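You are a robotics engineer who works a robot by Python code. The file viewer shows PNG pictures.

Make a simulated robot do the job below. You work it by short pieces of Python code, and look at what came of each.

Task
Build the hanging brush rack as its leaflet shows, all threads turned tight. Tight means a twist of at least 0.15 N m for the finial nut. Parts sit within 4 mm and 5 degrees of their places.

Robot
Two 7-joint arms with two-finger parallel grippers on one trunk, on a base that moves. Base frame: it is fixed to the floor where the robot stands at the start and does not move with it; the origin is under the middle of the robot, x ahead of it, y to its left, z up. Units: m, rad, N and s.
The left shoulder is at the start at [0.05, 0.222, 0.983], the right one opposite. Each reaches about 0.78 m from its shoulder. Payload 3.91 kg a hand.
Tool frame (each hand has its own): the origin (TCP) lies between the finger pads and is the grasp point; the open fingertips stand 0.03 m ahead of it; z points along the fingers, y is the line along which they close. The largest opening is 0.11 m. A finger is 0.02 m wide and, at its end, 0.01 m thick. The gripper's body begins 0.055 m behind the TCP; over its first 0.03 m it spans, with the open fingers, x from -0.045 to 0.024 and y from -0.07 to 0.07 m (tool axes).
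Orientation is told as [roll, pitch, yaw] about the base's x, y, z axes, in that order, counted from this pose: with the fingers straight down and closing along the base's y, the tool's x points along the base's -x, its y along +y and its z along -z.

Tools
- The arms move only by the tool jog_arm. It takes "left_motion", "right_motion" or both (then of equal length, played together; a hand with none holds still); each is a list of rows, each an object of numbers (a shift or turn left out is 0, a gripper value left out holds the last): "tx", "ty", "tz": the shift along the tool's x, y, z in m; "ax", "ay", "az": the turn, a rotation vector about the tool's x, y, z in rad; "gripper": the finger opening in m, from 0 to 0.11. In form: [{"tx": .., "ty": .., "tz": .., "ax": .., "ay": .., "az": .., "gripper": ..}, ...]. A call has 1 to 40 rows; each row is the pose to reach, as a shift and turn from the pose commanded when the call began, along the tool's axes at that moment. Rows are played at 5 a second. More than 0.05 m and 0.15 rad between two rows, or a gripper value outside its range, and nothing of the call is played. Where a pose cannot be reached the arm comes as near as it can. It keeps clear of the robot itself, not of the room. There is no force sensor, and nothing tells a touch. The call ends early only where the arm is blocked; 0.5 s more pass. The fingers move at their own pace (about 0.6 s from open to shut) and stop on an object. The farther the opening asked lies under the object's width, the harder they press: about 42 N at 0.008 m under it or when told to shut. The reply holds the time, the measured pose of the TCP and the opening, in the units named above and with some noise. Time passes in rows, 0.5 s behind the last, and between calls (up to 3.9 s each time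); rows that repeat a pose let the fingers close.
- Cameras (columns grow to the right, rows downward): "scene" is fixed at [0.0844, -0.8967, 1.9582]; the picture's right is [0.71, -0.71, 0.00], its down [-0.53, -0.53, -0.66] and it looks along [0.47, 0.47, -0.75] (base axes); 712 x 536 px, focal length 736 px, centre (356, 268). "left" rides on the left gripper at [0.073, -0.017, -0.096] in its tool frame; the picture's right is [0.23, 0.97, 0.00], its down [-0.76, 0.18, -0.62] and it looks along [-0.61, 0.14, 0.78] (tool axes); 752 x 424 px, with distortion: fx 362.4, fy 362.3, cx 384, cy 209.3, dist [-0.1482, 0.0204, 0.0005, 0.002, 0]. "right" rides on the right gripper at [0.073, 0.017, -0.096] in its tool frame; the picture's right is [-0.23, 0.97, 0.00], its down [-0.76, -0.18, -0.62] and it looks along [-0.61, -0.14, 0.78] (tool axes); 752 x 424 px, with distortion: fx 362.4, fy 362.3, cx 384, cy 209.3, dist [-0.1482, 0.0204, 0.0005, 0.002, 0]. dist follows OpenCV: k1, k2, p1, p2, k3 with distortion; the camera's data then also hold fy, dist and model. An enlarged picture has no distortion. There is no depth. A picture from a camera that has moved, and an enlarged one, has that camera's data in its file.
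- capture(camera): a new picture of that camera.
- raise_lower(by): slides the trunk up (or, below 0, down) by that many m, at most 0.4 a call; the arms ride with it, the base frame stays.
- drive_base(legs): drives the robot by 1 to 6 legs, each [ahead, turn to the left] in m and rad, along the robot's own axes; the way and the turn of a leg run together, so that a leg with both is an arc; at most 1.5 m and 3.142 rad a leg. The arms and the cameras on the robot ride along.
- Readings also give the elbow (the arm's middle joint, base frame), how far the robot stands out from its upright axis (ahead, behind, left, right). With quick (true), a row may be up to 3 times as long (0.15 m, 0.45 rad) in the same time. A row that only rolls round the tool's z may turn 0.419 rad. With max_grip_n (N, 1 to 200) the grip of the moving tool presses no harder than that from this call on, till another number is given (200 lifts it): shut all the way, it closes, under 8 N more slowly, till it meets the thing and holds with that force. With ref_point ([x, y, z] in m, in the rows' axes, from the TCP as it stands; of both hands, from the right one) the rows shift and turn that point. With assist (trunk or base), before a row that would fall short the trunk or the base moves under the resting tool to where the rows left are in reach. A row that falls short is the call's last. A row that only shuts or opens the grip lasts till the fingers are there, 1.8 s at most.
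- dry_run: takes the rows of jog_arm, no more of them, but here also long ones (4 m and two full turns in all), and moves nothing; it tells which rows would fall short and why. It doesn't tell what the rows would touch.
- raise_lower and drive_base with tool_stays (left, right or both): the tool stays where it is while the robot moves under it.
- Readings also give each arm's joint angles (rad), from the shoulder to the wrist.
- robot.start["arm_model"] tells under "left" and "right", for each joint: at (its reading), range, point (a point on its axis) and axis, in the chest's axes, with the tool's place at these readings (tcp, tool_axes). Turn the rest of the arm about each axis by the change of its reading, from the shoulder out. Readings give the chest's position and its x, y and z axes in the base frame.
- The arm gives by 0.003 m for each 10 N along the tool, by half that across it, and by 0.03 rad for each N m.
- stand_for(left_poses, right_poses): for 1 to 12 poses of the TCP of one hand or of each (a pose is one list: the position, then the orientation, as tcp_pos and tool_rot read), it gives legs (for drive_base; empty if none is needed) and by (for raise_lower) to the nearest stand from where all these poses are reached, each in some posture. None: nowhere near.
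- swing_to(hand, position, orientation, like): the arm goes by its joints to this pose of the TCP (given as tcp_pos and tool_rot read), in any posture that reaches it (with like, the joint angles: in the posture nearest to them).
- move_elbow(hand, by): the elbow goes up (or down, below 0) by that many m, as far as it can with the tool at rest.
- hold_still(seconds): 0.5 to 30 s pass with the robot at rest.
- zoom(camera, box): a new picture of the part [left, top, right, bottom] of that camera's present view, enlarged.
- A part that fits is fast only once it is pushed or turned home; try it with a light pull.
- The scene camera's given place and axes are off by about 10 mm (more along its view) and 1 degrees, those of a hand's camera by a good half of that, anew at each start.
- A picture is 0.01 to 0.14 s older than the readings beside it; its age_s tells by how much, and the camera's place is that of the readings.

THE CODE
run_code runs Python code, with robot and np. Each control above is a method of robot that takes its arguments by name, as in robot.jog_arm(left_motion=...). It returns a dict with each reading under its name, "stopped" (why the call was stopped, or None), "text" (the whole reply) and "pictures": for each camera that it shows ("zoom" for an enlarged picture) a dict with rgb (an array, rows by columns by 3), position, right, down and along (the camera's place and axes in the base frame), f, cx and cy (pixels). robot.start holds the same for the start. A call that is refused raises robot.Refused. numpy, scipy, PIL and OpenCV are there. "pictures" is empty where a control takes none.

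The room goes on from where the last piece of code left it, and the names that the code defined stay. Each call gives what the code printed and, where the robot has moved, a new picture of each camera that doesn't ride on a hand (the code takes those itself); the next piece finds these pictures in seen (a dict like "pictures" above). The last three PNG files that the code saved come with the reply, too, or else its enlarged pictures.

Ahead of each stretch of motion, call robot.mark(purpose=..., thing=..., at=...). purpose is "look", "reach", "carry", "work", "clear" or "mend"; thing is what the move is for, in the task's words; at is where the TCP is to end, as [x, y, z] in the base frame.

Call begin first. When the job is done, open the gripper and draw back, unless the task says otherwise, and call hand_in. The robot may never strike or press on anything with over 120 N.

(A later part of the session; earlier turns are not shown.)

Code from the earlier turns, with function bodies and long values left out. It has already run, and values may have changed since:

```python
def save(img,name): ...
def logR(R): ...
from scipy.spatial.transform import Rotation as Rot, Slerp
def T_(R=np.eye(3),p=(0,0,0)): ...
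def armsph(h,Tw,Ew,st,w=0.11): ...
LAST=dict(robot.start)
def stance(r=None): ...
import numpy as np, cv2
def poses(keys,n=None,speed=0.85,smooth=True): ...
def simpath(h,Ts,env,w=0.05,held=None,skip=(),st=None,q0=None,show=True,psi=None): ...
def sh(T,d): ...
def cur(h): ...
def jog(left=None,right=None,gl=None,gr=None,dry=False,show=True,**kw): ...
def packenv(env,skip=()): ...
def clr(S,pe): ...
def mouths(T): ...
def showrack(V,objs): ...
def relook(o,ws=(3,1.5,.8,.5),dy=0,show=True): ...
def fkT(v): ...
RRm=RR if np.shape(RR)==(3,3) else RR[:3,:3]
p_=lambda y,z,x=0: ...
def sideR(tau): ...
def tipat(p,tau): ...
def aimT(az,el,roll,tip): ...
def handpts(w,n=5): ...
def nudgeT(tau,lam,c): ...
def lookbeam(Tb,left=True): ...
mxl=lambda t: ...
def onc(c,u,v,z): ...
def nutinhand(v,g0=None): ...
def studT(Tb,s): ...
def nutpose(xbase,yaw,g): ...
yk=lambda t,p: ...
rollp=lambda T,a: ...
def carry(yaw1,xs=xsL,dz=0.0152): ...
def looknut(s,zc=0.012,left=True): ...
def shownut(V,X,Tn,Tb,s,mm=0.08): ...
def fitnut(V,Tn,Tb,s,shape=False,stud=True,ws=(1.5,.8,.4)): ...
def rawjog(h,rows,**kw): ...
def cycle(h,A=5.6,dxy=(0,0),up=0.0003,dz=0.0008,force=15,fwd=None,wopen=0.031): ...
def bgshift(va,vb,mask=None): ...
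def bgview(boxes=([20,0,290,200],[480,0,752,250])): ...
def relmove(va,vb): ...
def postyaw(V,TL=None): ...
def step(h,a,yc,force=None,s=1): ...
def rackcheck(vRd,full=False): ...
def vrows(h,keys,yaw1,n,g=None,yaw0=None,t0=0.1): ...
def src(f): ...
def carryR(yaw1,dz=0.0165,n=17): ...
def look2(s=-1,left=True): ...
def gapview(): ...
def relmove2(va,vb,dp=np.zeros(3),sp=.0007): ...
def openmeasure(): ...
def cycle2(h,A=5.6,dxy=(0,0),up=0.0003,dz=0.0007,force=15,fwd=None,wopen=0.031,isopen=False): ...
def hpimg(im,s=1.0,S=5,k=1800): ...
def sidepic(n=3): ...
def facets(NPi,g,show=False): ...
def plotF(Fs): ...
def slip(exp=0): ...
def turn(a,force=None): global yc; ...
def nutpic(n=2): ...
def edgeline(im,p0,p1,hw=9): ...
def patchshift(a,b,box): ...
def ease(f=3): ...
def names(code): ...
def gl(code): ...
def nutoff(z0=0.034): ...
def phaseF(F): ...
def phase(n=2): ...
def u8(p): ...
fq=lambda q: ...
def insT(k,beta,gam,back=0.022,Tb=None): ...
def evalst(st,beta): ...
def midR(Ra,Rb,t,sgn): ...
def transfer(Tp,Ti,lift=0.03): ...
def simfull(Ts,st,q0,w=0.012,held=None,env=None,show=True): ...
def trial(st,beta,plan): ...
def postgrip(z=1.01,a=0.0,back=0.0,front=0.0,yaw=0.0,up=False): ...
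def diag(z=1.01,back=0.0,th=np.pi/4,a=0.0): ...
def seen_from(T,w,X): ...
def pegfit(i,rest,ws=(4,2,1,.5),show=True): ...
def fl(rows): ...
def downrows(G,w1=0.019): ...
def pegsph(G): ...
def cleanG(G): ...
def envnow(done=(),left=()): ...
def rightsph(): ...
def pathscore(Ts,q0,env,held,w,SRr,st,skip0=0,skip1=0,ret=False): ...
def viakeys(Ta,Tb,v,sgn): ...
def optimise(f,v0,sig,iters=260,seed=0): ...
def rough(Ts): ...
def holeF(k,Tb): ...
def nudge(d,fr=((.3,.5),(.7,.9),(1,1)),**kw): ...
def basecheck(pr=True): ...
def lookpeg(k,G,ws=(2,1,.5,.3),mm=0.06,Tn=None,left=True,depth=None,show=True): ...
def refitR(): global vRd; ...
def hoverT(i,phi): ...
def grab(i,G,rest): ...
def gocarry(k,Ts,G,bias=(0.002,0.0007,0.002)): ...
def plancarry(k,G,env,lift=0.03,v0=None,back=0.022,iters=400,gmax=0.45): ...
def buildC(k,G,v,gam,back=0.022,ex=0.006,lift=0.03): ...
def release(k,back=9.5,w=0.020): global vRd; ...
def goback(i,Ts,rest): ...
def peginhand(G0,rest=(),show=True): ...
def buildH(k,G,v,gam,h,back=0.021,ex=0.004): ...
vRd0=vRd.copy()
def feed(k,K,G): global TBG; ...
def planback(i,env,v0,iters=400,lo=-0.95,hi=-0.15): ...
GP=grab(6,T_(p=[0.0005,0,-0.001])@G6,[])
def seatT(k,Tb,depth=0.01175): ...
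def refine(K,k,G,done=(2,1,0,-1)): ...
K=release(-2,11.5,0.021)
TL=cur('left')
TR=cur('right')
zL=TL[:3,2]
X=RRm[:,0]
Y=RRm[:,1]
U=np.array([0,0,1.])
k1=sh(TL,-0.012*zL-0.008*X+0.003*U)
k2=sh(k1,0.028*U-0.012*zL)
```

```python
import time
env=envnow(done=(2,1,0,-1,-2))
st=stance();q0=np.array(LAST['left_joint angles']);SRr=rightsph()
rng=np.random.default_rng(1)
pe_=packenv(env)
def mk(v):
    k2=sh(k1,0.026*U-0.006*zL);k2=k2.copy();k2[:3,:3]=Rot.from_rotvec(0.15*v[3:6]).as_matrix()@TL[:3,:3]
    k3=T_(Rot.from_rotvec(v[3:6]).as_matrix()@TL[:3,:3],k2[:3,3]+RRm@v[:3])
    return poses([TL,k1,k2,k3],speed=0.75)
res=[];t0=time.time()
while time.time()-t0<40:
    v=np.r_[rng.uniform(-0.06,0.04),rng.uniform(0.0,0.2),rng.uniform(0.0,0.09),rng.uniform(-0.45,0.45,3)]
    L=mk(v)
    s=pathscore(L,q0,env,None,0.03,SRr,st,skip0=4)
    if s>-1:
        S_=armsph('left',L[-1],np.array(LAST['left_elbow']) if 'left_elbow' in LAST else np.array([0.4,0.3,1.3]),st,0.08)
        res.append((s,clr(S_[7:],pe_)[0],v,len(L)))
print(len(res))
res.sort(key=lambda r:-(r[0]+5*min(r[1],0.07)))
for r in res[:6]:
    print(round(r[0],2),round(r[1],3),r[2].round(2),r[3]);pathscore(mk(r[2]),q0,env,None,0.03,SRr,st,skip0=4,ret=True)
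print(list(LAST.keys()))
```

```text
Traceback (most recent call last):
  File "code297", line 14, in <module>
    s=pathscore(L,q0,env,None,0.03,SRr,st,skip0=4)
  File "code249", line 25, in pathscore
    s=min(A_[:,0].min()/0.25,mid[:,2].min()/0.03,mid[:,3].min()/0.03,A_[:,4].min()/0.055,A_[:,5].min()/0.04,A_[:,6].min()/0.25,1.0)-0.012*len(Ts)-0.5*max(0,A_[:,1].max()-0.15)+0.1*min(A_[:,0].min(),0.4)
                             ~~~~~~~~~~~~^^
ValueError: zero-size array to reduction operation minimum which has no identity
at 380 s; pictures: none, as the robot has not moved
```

```python
def mk(v):
    k2=sh(k1,0.026*U-0.006*zL);k2=k2.copy();k2[:3,:3]=Rot.from_rotvec(0.15*v[3:6]).as_matrix()@TL[:3,:3]
    k3=T_(Rot.from_rotvec(v[3:6]).as_matrix()@TL[:3,:3],k2[:3,3]+RRm@v[:3])
    return poses([TL,k1,k2,k3],n=10)
res=[];t0=time.time()
while time.time()-t0<40:
    v=np.r_[rng.uniform(-0.06,0.04),rng.uniform(0.0,0.2),rng.uniform(0.0,0.09),rng.uniform(-0.45,0.45,3)]
    L=mk(v)
    s=pathscore(L,q0,env,None,0.03,SRr,st,skip0=4)
    if s>-1:
        S_=armsph('left',L[-1],np.array([0.4,0.3,1.3]),st,0.08)
        res.append((s,clr(S_[7:],pe_)[0],v,len(L)))
print(len(res))
res.sort(key=lambda r:-(r[0]+5*min(r[1],0.07)))
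for r in res[:6]:
    print(round(r[0],2),round(r[1],3),r[2].round(2),r[3]);pathscore(mk(r[2]),q0,env,None,0.03,SRr,st,skip0=4,ret=True)
print(list(LAST.keys()))
```

```text
1454
0.92 0.083 [-0.03  0.02  0.07  0.14  0.1  -0.42] 10
n 10 margin 0.48 dq 0.11 room (0.052, 'in-1', 33) peg 9.000 body 0.077 right 0.061 q6 1.27 end [ 2.28  0.28 -1.22  1.71 -1.2   1.52 -1.57] psi 105
0.92 0.07 [-0.05  0.01  0.02 -0.33  0.44 -0.45] 10
n 10 margin 0.47 dq 0.08 room (0.04, 'in-1', 33) peg 9.000 body 0.079 right 0.064 q6 0.88 end [ 2.16  0.54 -1.36  2.04 -1.12  0.88 -1.33] psi 102
0.92 0.089 [-0.02  0.07  0.09 -0.3   0.1  -0.42] 10
n 10 margin 0.51 dq 0.08 room (0.058, 'in-1', 33) peg 9.000 body 0.076 right 0.062 q6 1.15 end [ 2.21  0.66 -1.18  2.   -1.22  1.15 -1.46] psi 93
0.92 0.077 [-0.02  0.07  0.06 -0.16  0.17  0.03] 10
n 10 margin 0.52 dq 0.05 room (0.043, 'in-1', 33) peg 9.000 body 0.061 right 0.060 q6 1.27 end [ 2.41  0.49 -1.33  1.96 -1.25  1.38 -1.  ] psi 114
0.92 0.07 [ 0.01  0.1   0.07 -0.13  0.04 -0.12] 10
n 10 margin 0.52 dq 0.08 room (0.051, 'in-1', 33) peg 9.000 body 0.082 right 0.061 q6 1.27 end [ 2.32  0.63 -1.29  1.99 -1.32  1.38 -1.3 ] psi 102
0.92 0.083 [ 0.03  0.05  0.09 -0.1  -0.   -0.29] 10
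n 10 margin 0.55 dq 0.10 room (0.048, 'in-1', 33) peg 9.000 body 0.084 right 0.061 q6 1.27 end [ 2.3   0.51 -1.32  1.81 -1.31  1.31 -1.54] psi 102
['stopped', 'text', 'clock', 'left_tcp_pos', 'left_tool_rot', 'left_width', 'left_joint angles', 'left_elbow', 'right_tcp_pos', 'right_tool_rot', 'right_width', 'right_joint angles', 'right_elbow', "left joints allow a turn about the tool's z of", 'trunk travel left (down, up)', 'robot x, y, heading', 'stands out', 'chest position', 'chest axes', 'pictures']
at 380 s; pictures: none, as the robot has not moved
```

```python
v=np.array([-0.02,0.07,0.09,-0.25,0.1,-0.35])
L=mk(v)
pathscore(L,q0,env,None,0.03,SRr,st,skip0=4,ret=True)
Rr=[TR]*2+poses([TR,sh(TR,-0.12*TR[:3,2])],n=8)
for a,b in zip(L,Rr): print((RRm.T@(a[:3,3]-TL[:3,3])*1e3).round(1),(RRm.T@(b[:3,3]-TR[:3,3])*1e3).round(1))
gl=[None]*5+[0.05,0.07,0.08,0.08,0.08];gr=[0.058]*6+[0.08]*4
print(jog(left=L,right=Rr,gl=gl,gr=gr,dry=True))
_=simpath('right',Rr,env,w=0.058)
```

```text
n 10 margin 0.54 dq 0.07 room (0.055, 'in-1', 33) peg 9.000 body 0.074 right 0.061 q6 1.22 end [ 2.25  0.62 -1.19  1.98 -1.23  1.23 -1.4 ] psi 96
[-6.5  2.   3.4] [0. 0. 0.]
[-15.4   5.3  15.5] [0. 0. 0.]
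[-17.4   6.7  37. ] [-5.1 -5.2 -0. ]
[-20.2  10.8  57.9] [-16.7 -16.7  -0. ]
[-23.4  19.2  77.4] [-29.5 -29.6  -0. ]
[-26.9  30.7  94.5] [-42.4 -42.5  -0. ]
[-30.4  44.3 109.1] [-55.2 -55.4  -0. ]
[-34.   59.4 121.3] [-68.  -68.3  -0. ]
[-36.7  71.5 129. ] [-79.6 -79.8  -0.1]
[-37.9  77.2 132.2] [-84.7 -85.   -0.1]
left hand would fall short: row 5, 6, 7, 8, 9, 10 (row 5: the arm would meet the robot's body; short by 0.005 m and 0.017 rad; the last pose is in reach with the trunk moved by 0.05 m; with assist the robot looks for a place from which the rows are in reach)
  right 0 [ 0.651 -0.249  1.02 ] [ 0.25  0.85 -0.12  2.3   1.56 -0.63 -0.37] psi49 m0.21 (0.0081, 'pR', 33) 
  right 1 [ 0.651 -0.249  1.02 ] [ 0.25  0.85 -0.12  2.3   1.56 -0.63 -0.37] psi49 m0.21 (0.0081, 'pR', 33) 
  right 2 [ 0.646 -0.254  1.02 ] [ 0.22  0.86 -0.08  2.31  1.6  -0.64 -0.4 ] psi49 m0.20 (0.0103, 'pR', 33) 
  right 3 [ 0.633 -0.264  1.02 ] [ 0.14  0.87  0.02  2.33  1.67 -0.66 -0.45] psi49 m0.19 (0.0212, 'pR', 33) 
  right 4 [ 0.619 -0.276  1.02 ] [ 0.05  0.85  0.14  2.34  1.75 -0.72 -0.51] psi48 m0.17 (0.0342, 'pR', 33) 
  right 5 [ 0.605 -0.288  1.02 ] [-0.02  0.82  0.25  2.35  1.81 -0.77 -0.56] psi46 m0.16 (0.0389, 'beR', 39) 
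  right 6 [ 0.591 -0.299  1.02 ] [-0.09  0.8   0.36  2.35  1.88 -0.83 -0.61] psi45 m0.16 (0.0468, 'beR', 39) 
  right 7 [ 0.577 -0.311  1.02 ] [-0.15  0.77  0.46  2.35  1.94 -0.9  -0.65] psi43 m0.16 (0.0588, 'beR', 39) 
  right 8 [ 0.565 -0.321  1.02 ] [-0.18  0.74  0.54  2.35  1.98 -0.96 -0.67] psi42 m0.16 (0.0716, 'beR', 39) 
  right 9 [ 0.559 -0.326  1.02 ] [-0.21  0.73  0.58  2.35  2.01 -0.98 -0.69] psi42 m0.17 (0.0777, 'beR', 39)
at 380 s; pictures: scene
```

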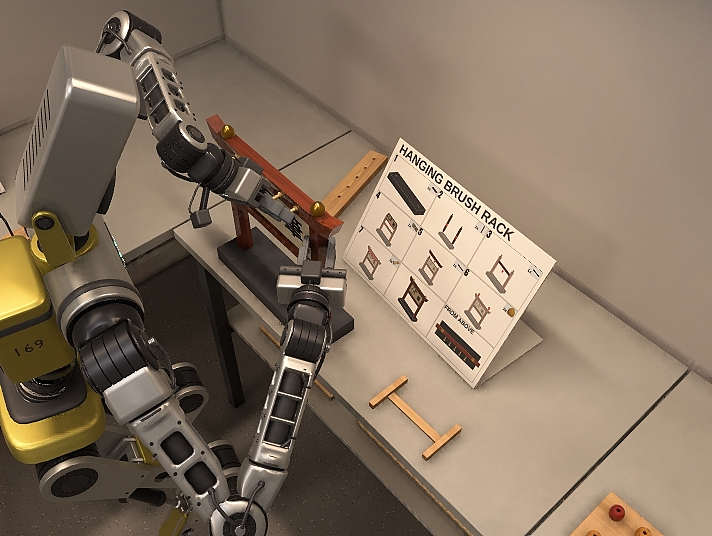

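```python
ok=[]
for r in res[:60]:
    t=jog(left=mk(r[2]),right=Rr,gl=gl,gr=gr,dry=True)
    good='fall short' not in t
    if good: ok.append(r)
    print(round(r[0],2),round(r[1],3),r[2].round(2),t[:90])
    if len(ok)>=6:break
print(LAST['left_elbow'],LAST['clock'])
```

```text
0.92 0.083 [-0.03  0.02  0.07  0.14  0.1  -0.42] left hand would fall short: row 6, 7, 8, 9, 10 (row 6: the arm would meet the robot's body
0.92 0.07 [-0.05  0.01  0.02 -0.33  0.44 -0.45] every row is in reach
0.92 0.089 [-0.02  0.07  0.09 -0.3   0.1  -0.42] every row is in reach
0.92 0.077 [-0.02  0.07  0.06 -0.16  0.17  0.03] left hand would fall short: row 6, 7, 8, 9, 10 (row 6: the arm would meet the robot's body
0.92 0.07 [ 0.01  0.1   0.07 -0.13  0.04 -0.12] left hand would fall short: row 5, 6, 7, 8, 9, 10 (row 5: the arm would meet the robot's b
0.92 0.083 [ 0.03  0.05  0.09 -0.1  -0.   -0.29] left hand would fall short: row 6, 7 (row 6: the arm would meet the robot's body; short by
0.92 0.074 [ 0.    0.16  0.08 -0.3   0.29  0.25] left hand would fall short: row 4, 5, 6, 7, 8, 9, 10 (row 4: the arm would meet the robot'
0.92 0.082 [-0.03  0.06  0.07 -0.16  0.21 -0.12] left hand would fall short: row 6, 7, 8, 9, 10 (row 6: the arm would meet the robot's body
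0.92 0.088 [-0.01  0.14  0.08 -0.1   0.19  0.23] left hand would fall short: row 4, 5, 6, 7, 8, 9, 10 (row 4: the arm would meet the robot'
0.92 0.09 [ 0.04  0.1   0.08  0.25 -0.34 -0.26] left hand would fall short: row 4, 5, 6, 7, 8, 9, 10 (row 4: the arm would meet the robot'
0.92 0.089 [-0.03  0.01  0.06  0.12  0.45  0.09] every row is in reach
0.92 0.075 [ 0.01  0.03  0.07  0.07  0.04 -0.07] left hand would fall short: row 7, 8, 9, 10 (row 7: the arm would meet the robot's body; s
0.92 0.09 [ 0.01  0.01  0.08  0.11 -0.28 -0.14] left hand would fall short: row 5, 6, 7, 8, 9, 10 (row 5: the arm would meet the robot's b
0.92 0.081 [-0.05  0.12  0.04 -0.14  0.42 -0.35] left hand would fall short: row 8 (row 8: the arm would meet the robot's body; short by 0.
0.92 0.086 [ 0.01  0.04  0.09  0.   -0.04 -0.23] left hand would fall short: row 6, 7, 8, 9, 10 (row 6: the arm would meet the robot's body
0.92 0.08 [-0.03  0.04  0.06 -0.3   0.43  0.07] left hand would fall short: row 6, 7, 8, 9, 10 (row 6: the arm would meet the robot's body
0.92 0.094 [-0.03  0.02  0.08 -0.31  0.21  0.14] left hand would fall short: row 5, 6, 7, 8, 9, 10 (row 5: the arm would meet the robot's b
0.92 0.085 [ 0.02  0.04  0.09 -0.13  0.15  0.09] left hand would fall short: row 6, 7, 8, 9, 10 (row 6: the arm would meet the robot's body
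0.92 0.074 [-0.04  0.01  0.06 -0.17  0.05 -0.22] left hand would fall short: row 6, 7, 8, 9, 10 (row 6: the arm would meet the robot's body
0.92 0.091 [-0.02  0.08  0.08  0.19  0.37 -0.42] left hand would fall short: row 9, 10 (row 9: the arm would meet the robot's body; short b
0.92 0.109 [-0.05  0.01  0.08 -0.08  0.35 -0.23] left hand would fall short: row 6, 7, 8, 9, 10 (row 6: the arm would meet the robot's body
0.92 0.102 [-0.04  0.19  0.07 -0.16  0.4  -0.02] left hand would fall short: row 4, 5, 6, 7, 8, 9, 10 (row 4: the arm would meet the robot'
0.92 0.07 [ 0.02  0.09  0.07  0.15 -0.09 -0.37] left hand would fall short: row 5, 6, 7, 8, 9, 10 (row 5: the arm would meet the robot's b
0.92 0.082 [ 0.01  0.01  0.08 -0.03 -0.13 -0.19] left hand would fall short: row 6, 7, 8, 9, 10 (row 6: the arm would meet the robot's body
0.92 0.073 [ 0.03  0.09  0.08 -0.09 -0.13 -0.29] left hand would fall short: row 5, 6, 7, 8, 9, 10 (row 5: the arm would meet the robot's b
0.92 0.076 [-0.04  0.1   0.04 -0.17  0.27  0.  ] left hand would fall short: row 5, 6, 7, 8, 9, 10 (row 5: the arm would meet the robot's b
0.92 0.082 [ 0.01  0.01  0.08 -0.27  0.34  0.  ] every row is in reach
0.92 0.07 [-0.05  0.07  0.    0.14  0.41  0.03] left hand would fall short: row 8, 9, 10 (row 8: the arm would meet the robot's body; shor
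0.92 0.08 [-0.01  0.16  0.08 -0.18  0.39 -0.18] every row is in reach
0.92 0.079 [-0.05  0.04  0.04 -0.1   0.43 -0.37] every row is in reach
[0.622, 0.1798, 1.2549] 380.3
at 380 s; pictures: scene
```

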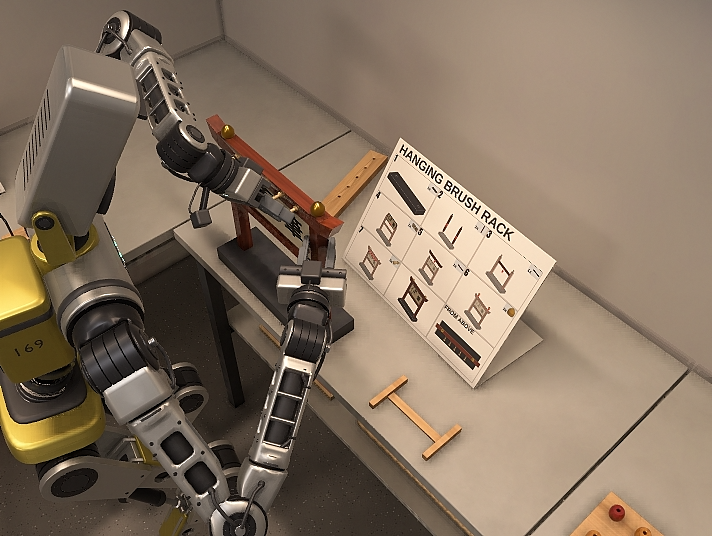

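```python
v=np.array([-0.015,0.09,0.08,-0.28,0.38,-0.35])
L=mk(v)
rec=pathscore(L,q0,env,None,0.03,SRr,st,skip0=4,ret=True)
print(jog(left=L,right=Rr,gl=gl,gr=gr,dry=True))
n_ok=0
for i in range(8):
    vv=v+np.r_[rng.normal(0,0.008,3),rng.normal(0,0.04,3)]
    n_ok+='fall short' not in jog(left=mk(vv),right=Rr,gl=gl,gr=gr,dry=True)
print(n_ok)
for psi in (80,95,110,123):
    o=simpath('left',L,env,w=0.03,psi=psi,show=False)
    if o: print(psi,[round(x[2][0],3) for x in o],o[-1][2])
for a in L: print((RRm.T@(a[:3,3]-TL[:3,3])*1e3).round(1),(logR(a[:3,:3]@TL[:3,:3].T)).round(2))
print(np.round(np.diff([0]+[np.linalg.norm(logR(a[:3,:3]@TL[:3,:3].T)) for a in L]),3))
```

```text
n 10 margin 0.55 dq 0.08 room (0.057, 'in-1', 33) peg 9.000 body 0.085 right 0.063 q6 1.24 end [ 2.12  0.68 -1.12  1.92 -1.04  1.27 -1.43] psi 84
every row is in reach
5
80 [-0.038, -0.034, -0.015, 0.006, 0.03, 0.056, 0.085, 0.091, 0.091, 0.091] (0.0909, 'block', 0)
95 [0.003, 0.011, 0.025, 0.041, 0.057, 0.073, 0.086, 0.091, 0.091, 0.091] (0.0909, 'block', 0)
110 [0.003, 0.011, 0.025, 0.041, 0.057, 0.073, 0.086, 0.091, 0.091, 0.091] (0.0909, 'block', 0)
123 [0.003, 0.011, 0.025, 0.041, 0.057, 0.073, 0.086, 0.091, 0.091, 0.091] (0.0909, 'block', 0)
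[-8.   2.5  4.3] [ 0. -0.  0.]
[-16.2   5.7  21.3] [-0.01  0.01 -0.01]
[-18.1   7.6  44. ] [-0.05  0.06 -0.06]
[-20.3  13.4  63.2] [-0.08  0.11 -0.11]
[-22.8  23.   81. ] [-0.12  0.17 -0.15]
[-25.3  36.3  96.6] [-0.16  0.22 -0.2 ]
[-27.8  52.9 109.1] [-0.2   0.27 -0.25]
[-30.3  72.5 117.8] [-0.24  0.32 -0.3 ]
[-32.1  89.  121.4] [-0.27  0.36 -0.33]
[-32.9  97.2 122.2] [-0.28  0.38 -0.35]
[0.    0.016 0.08  0.081 0.081 0.081 0.081 0.081 0.06  0.028]
at 380 s; pictures: scene
```

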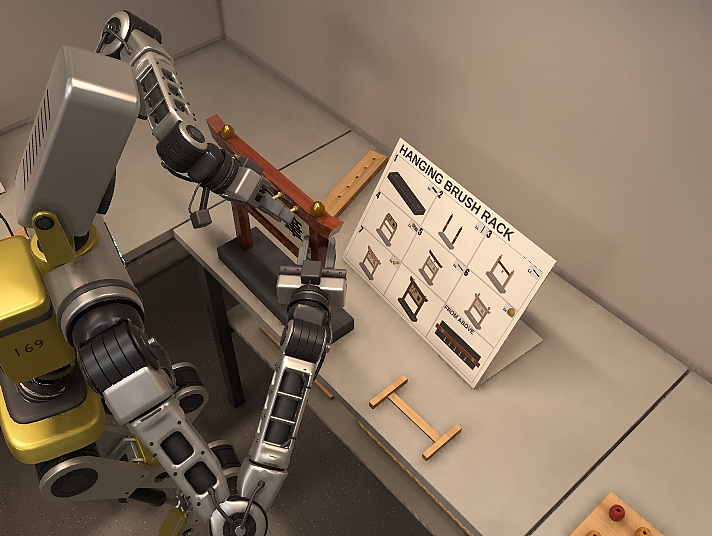

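```python
def mk2(v,n):
    k2=sh(k1,0.026*U-0.006*zL);k2=k2.copy();k2[:3,:3]=Rot.from_rotvec(0.15*v[3:6]).as_matrix()@TL[:3,:3]
    k3=T_(Rot.from_rotvec(v[3:6]).as_matrix()@TL[:3,:3],k2[:3,3]+RRm@v[:3])
    return poses([TL,k1,k2,k3],n=n)
L=mk2(v,11)
Rr=[TR]*3+poses([TR,sh(TR,-0.12*TR[:3,2])],n=8)
gl=[None]*5+[0.08]*6;gr=[0.058]*7+[0.08]*4
t=jog(left=L,right=Rr,gl=gl,gr=gr,dry=True);print(t)
if 'fall short' not in t:
    robot.mark(purpose="clear",thing="brush rack",at=[float(x) for x in L[-1][:3,3]])
    r=jog(left=L,right=Rr,gl=gl,gr=gr)
    from PIL import Image
    a=robot.capture(camera='left')['pictures']['left']['rgb'];b=robot.capture(camera='right')['pictures']['right']['rgb']
    save(np.vstack([a,b]),'hands.png')
```

```text
every row is in reach
t 382.9 stopped None base [0.293, 0.001, -0.296] chest [0.2919, 0.0013, 1.055] out [0.409, 0.293, 0.464, 0.505]
  left [0.5985, -0.0771, 1.2168] [-0.842, -0.101, -0.068] w 0.0802 q [2.15, 0.682, -1.161, 1.909, -1.014, 1.244, -1.45] psi 86
  right [0.5586, -0.3273, 1.0211] [-1.561, -1.565, 2.253] w 0.0801 q [-0.237, 0.763, 0.597, 2.346, 2.042, -0.951, -0.705] psi 44
   err left [-0.3 -0.9  0.2] [-1.  4. -3.]
   err right [-0.5 -1.2  1.3] [-2. -1. -2.]
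at 383 s; pictures: scene, hands.png
```

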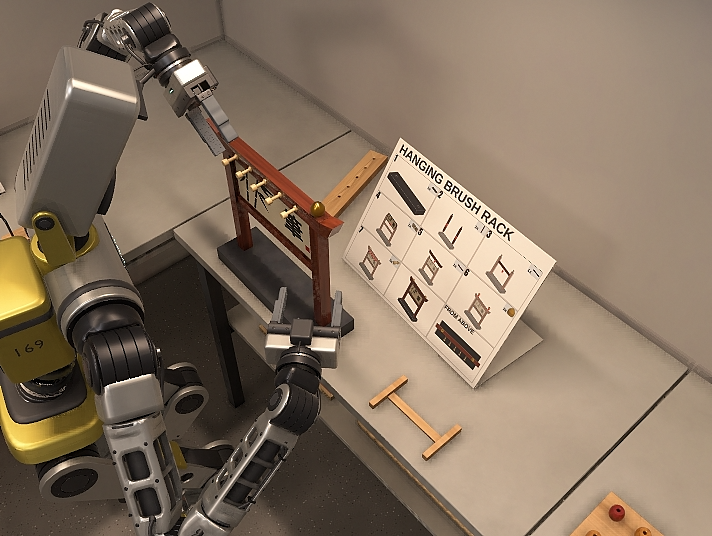

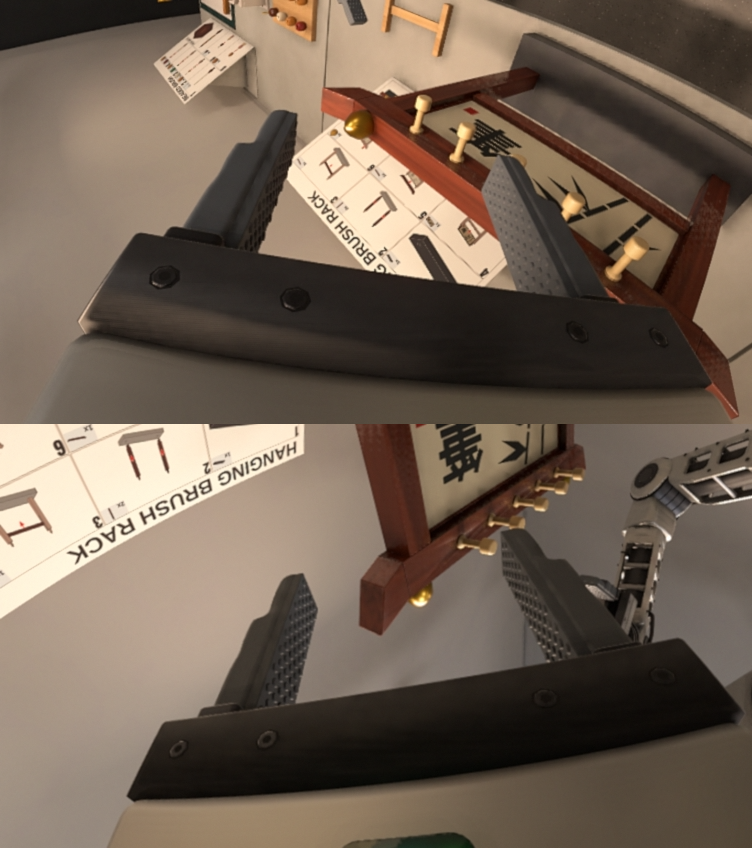

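```python
a=robot.zoom(camera='scene',box=[190,100,380,350])['pictures']['zoom']['rgb']
save(a,'z1.png')
b=robot.zoom(camera='scene',box=[340,215,530,390])['pictures']['zoom']['rgb']
save(b,'z2.png')
c=robot.zoom(camera='right',box=[340,0,620,215])['pictures']['zoom']['rgb']
save(np.ascontiguousarray(c[::-1,::-1]),'z3.png')
```

```text
at 383 s; pictures: z1.png, z2.png, z3.png
```

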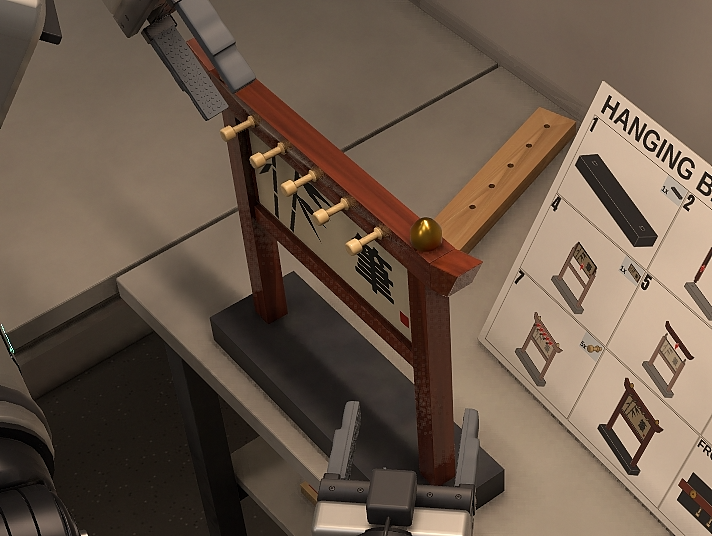

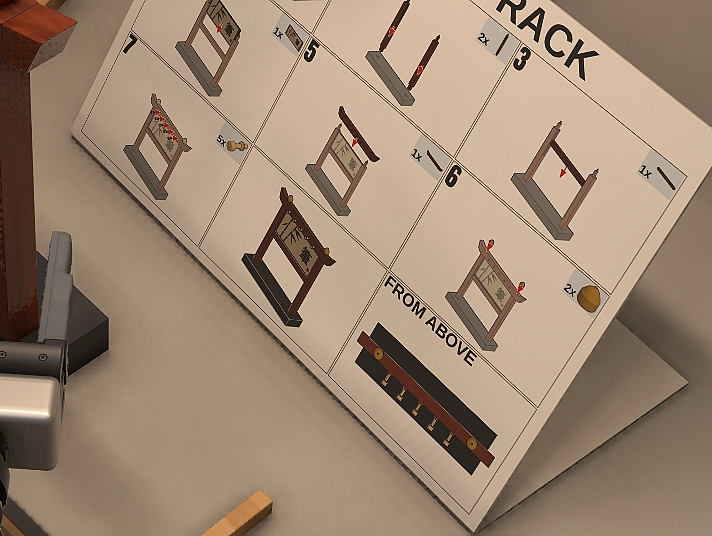

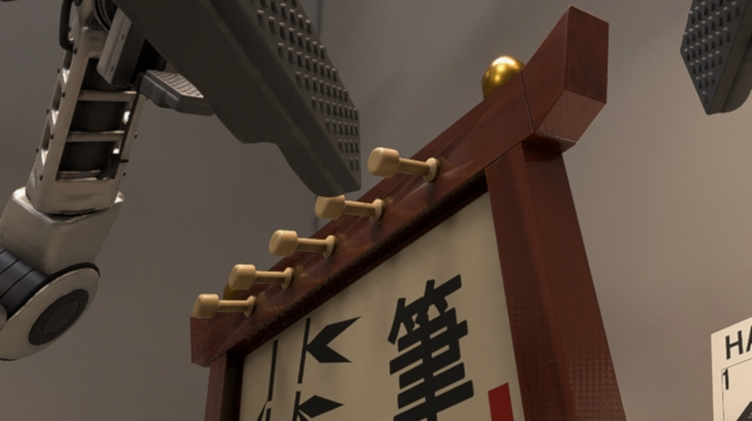

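```python
vRd=vRd0.copy();refitR()
for k in (2,1,0,-1,-2):
    print('peg',k,end=' ');lookpeg(k,GP,left=False,depth=0.0118,show=(k==-2))
basecheck();rackcheck(vRd)
s0=robot.start['pictures']['scene']['rgb'];s1=robot.capture(camera='scene')['pictures']['scene']['rgb']
save(np.hstack([s0,s1]),'cmp.png')
print(robot.start['text'][:1500])
```

```text
vRd [-0.3 -1.7 -0.8 -5.3  0.5 -1.2]
peg 2 tip vs hole [11.9  -0.16 -0.49] axis y,z mrad [ 1. -3.] sd [0.4  0.43 0.24]
 beam ([array([-0.12, -0.26,  1.94]), array([ 0.38, -0.25,  0.44])], -0.7) w 0.0802
peg 1 tip vs hole [11.93 -0.16 -0.33] axis y,z mrad [-1.  1.] sd [0.4  0.41 0.24]
 beam ([array([-0.29, -0.28,  1.98]), array([ 0.41, -0.28,  0.45])], -0.2) w 0.0802
peg 0 tip vs hole [12.12 -0.07 -0.2 ] axis y,z mrad [ 3. -2.] sd [0.41 0.4  0.25]
 beam ([array([-0.3 , -0.35,  1.98]), array([ 0.45, -0.34,  0.4 ])], -0.9) w 0.0802
peg -1 tip vs hole [12.05  0.03 -0.23] axis y,z mrad [-2.  5.] sd [0.42 0.39 0.25]
 beam ([array([-0.21, -0.26,  1.86]), array([ 0.4 , -0.25,  0.47])], -0.2) w 0.0802
peg -2 tip vs hole [12.16  0.04 -0.19] axis y,z mrad [-3. 11.] sd [0.44 0.38 0.26]
 beam ([array([-0.29, -0.29,  1.83]), array([ 0.31, -0.29,  0.57])], 2.5) w 0.0802
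 base shift mm [ 0.03  0.03 -0.03] turn mrad [-0.4  2.2 -0.4]
beam ([array([0.06, 0.09, 1.11]), array([0.6 , 0.09, 0.07])], 1.9) base [-0.01 -0.01 -0.23] post yaws -18.0 -9.0
clock: 0.0
left_tcp_pos: [0.4516, 0.1458, 1.0628]
left_tool_rot: [0.001, 0.0, 0.001]
left_width: 0.11
left_joint angles: [2.175, 0.485, -1.593, 1.304, -1.103, 1.95, -2.236]
left_elbow: [0.275, 0.3416, 1.1362]
right_tcp_pos: [0.2997, -0.1638, 1.0382]
right_tool_rot: [0.0, -0.002, 0.0]
right_width: 0.1101
right_joint angles: [2.046, 0.764, -1.211, 1.984, -0.922, 2.011, -1.707]
right_elbow: [0.2487, -0.4152, 1.0949]
trunk travel left (down, up): [-0.225, 0.257]
robot x, y, heading: [-0.0044, 0.0, 0.001]
stands out: [0.5, 0.293, 0.407, 0.482]
chest position: [-0.0001, -0.0003, 0.982]
chest axes: [[1.0, 0.0, 0.0], [0.0, 1.0, 0.0], [0.0, 0.0, 1.0]]
at 383 s; pictures: s0.png, cmp.png
```

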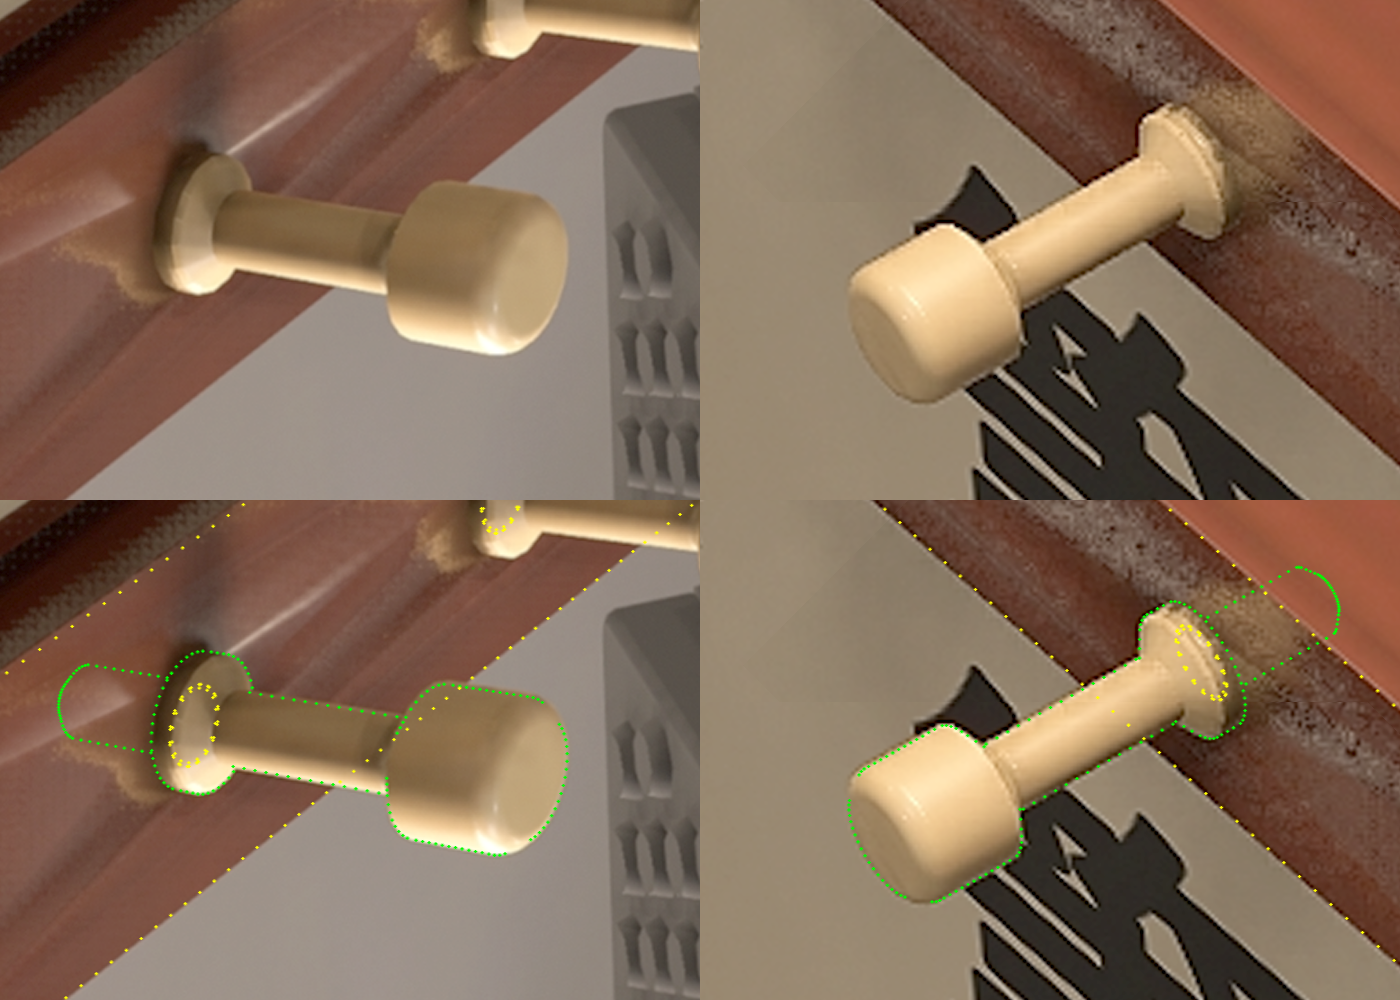

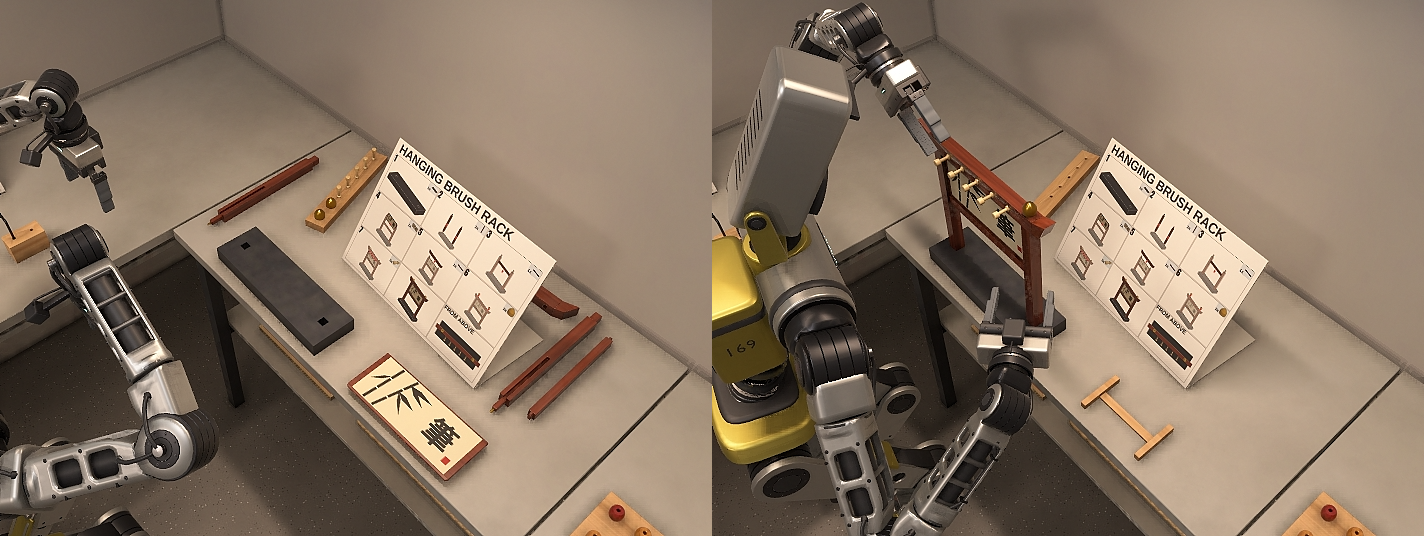

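Request:
hand_in()

```text
Handed in.
```

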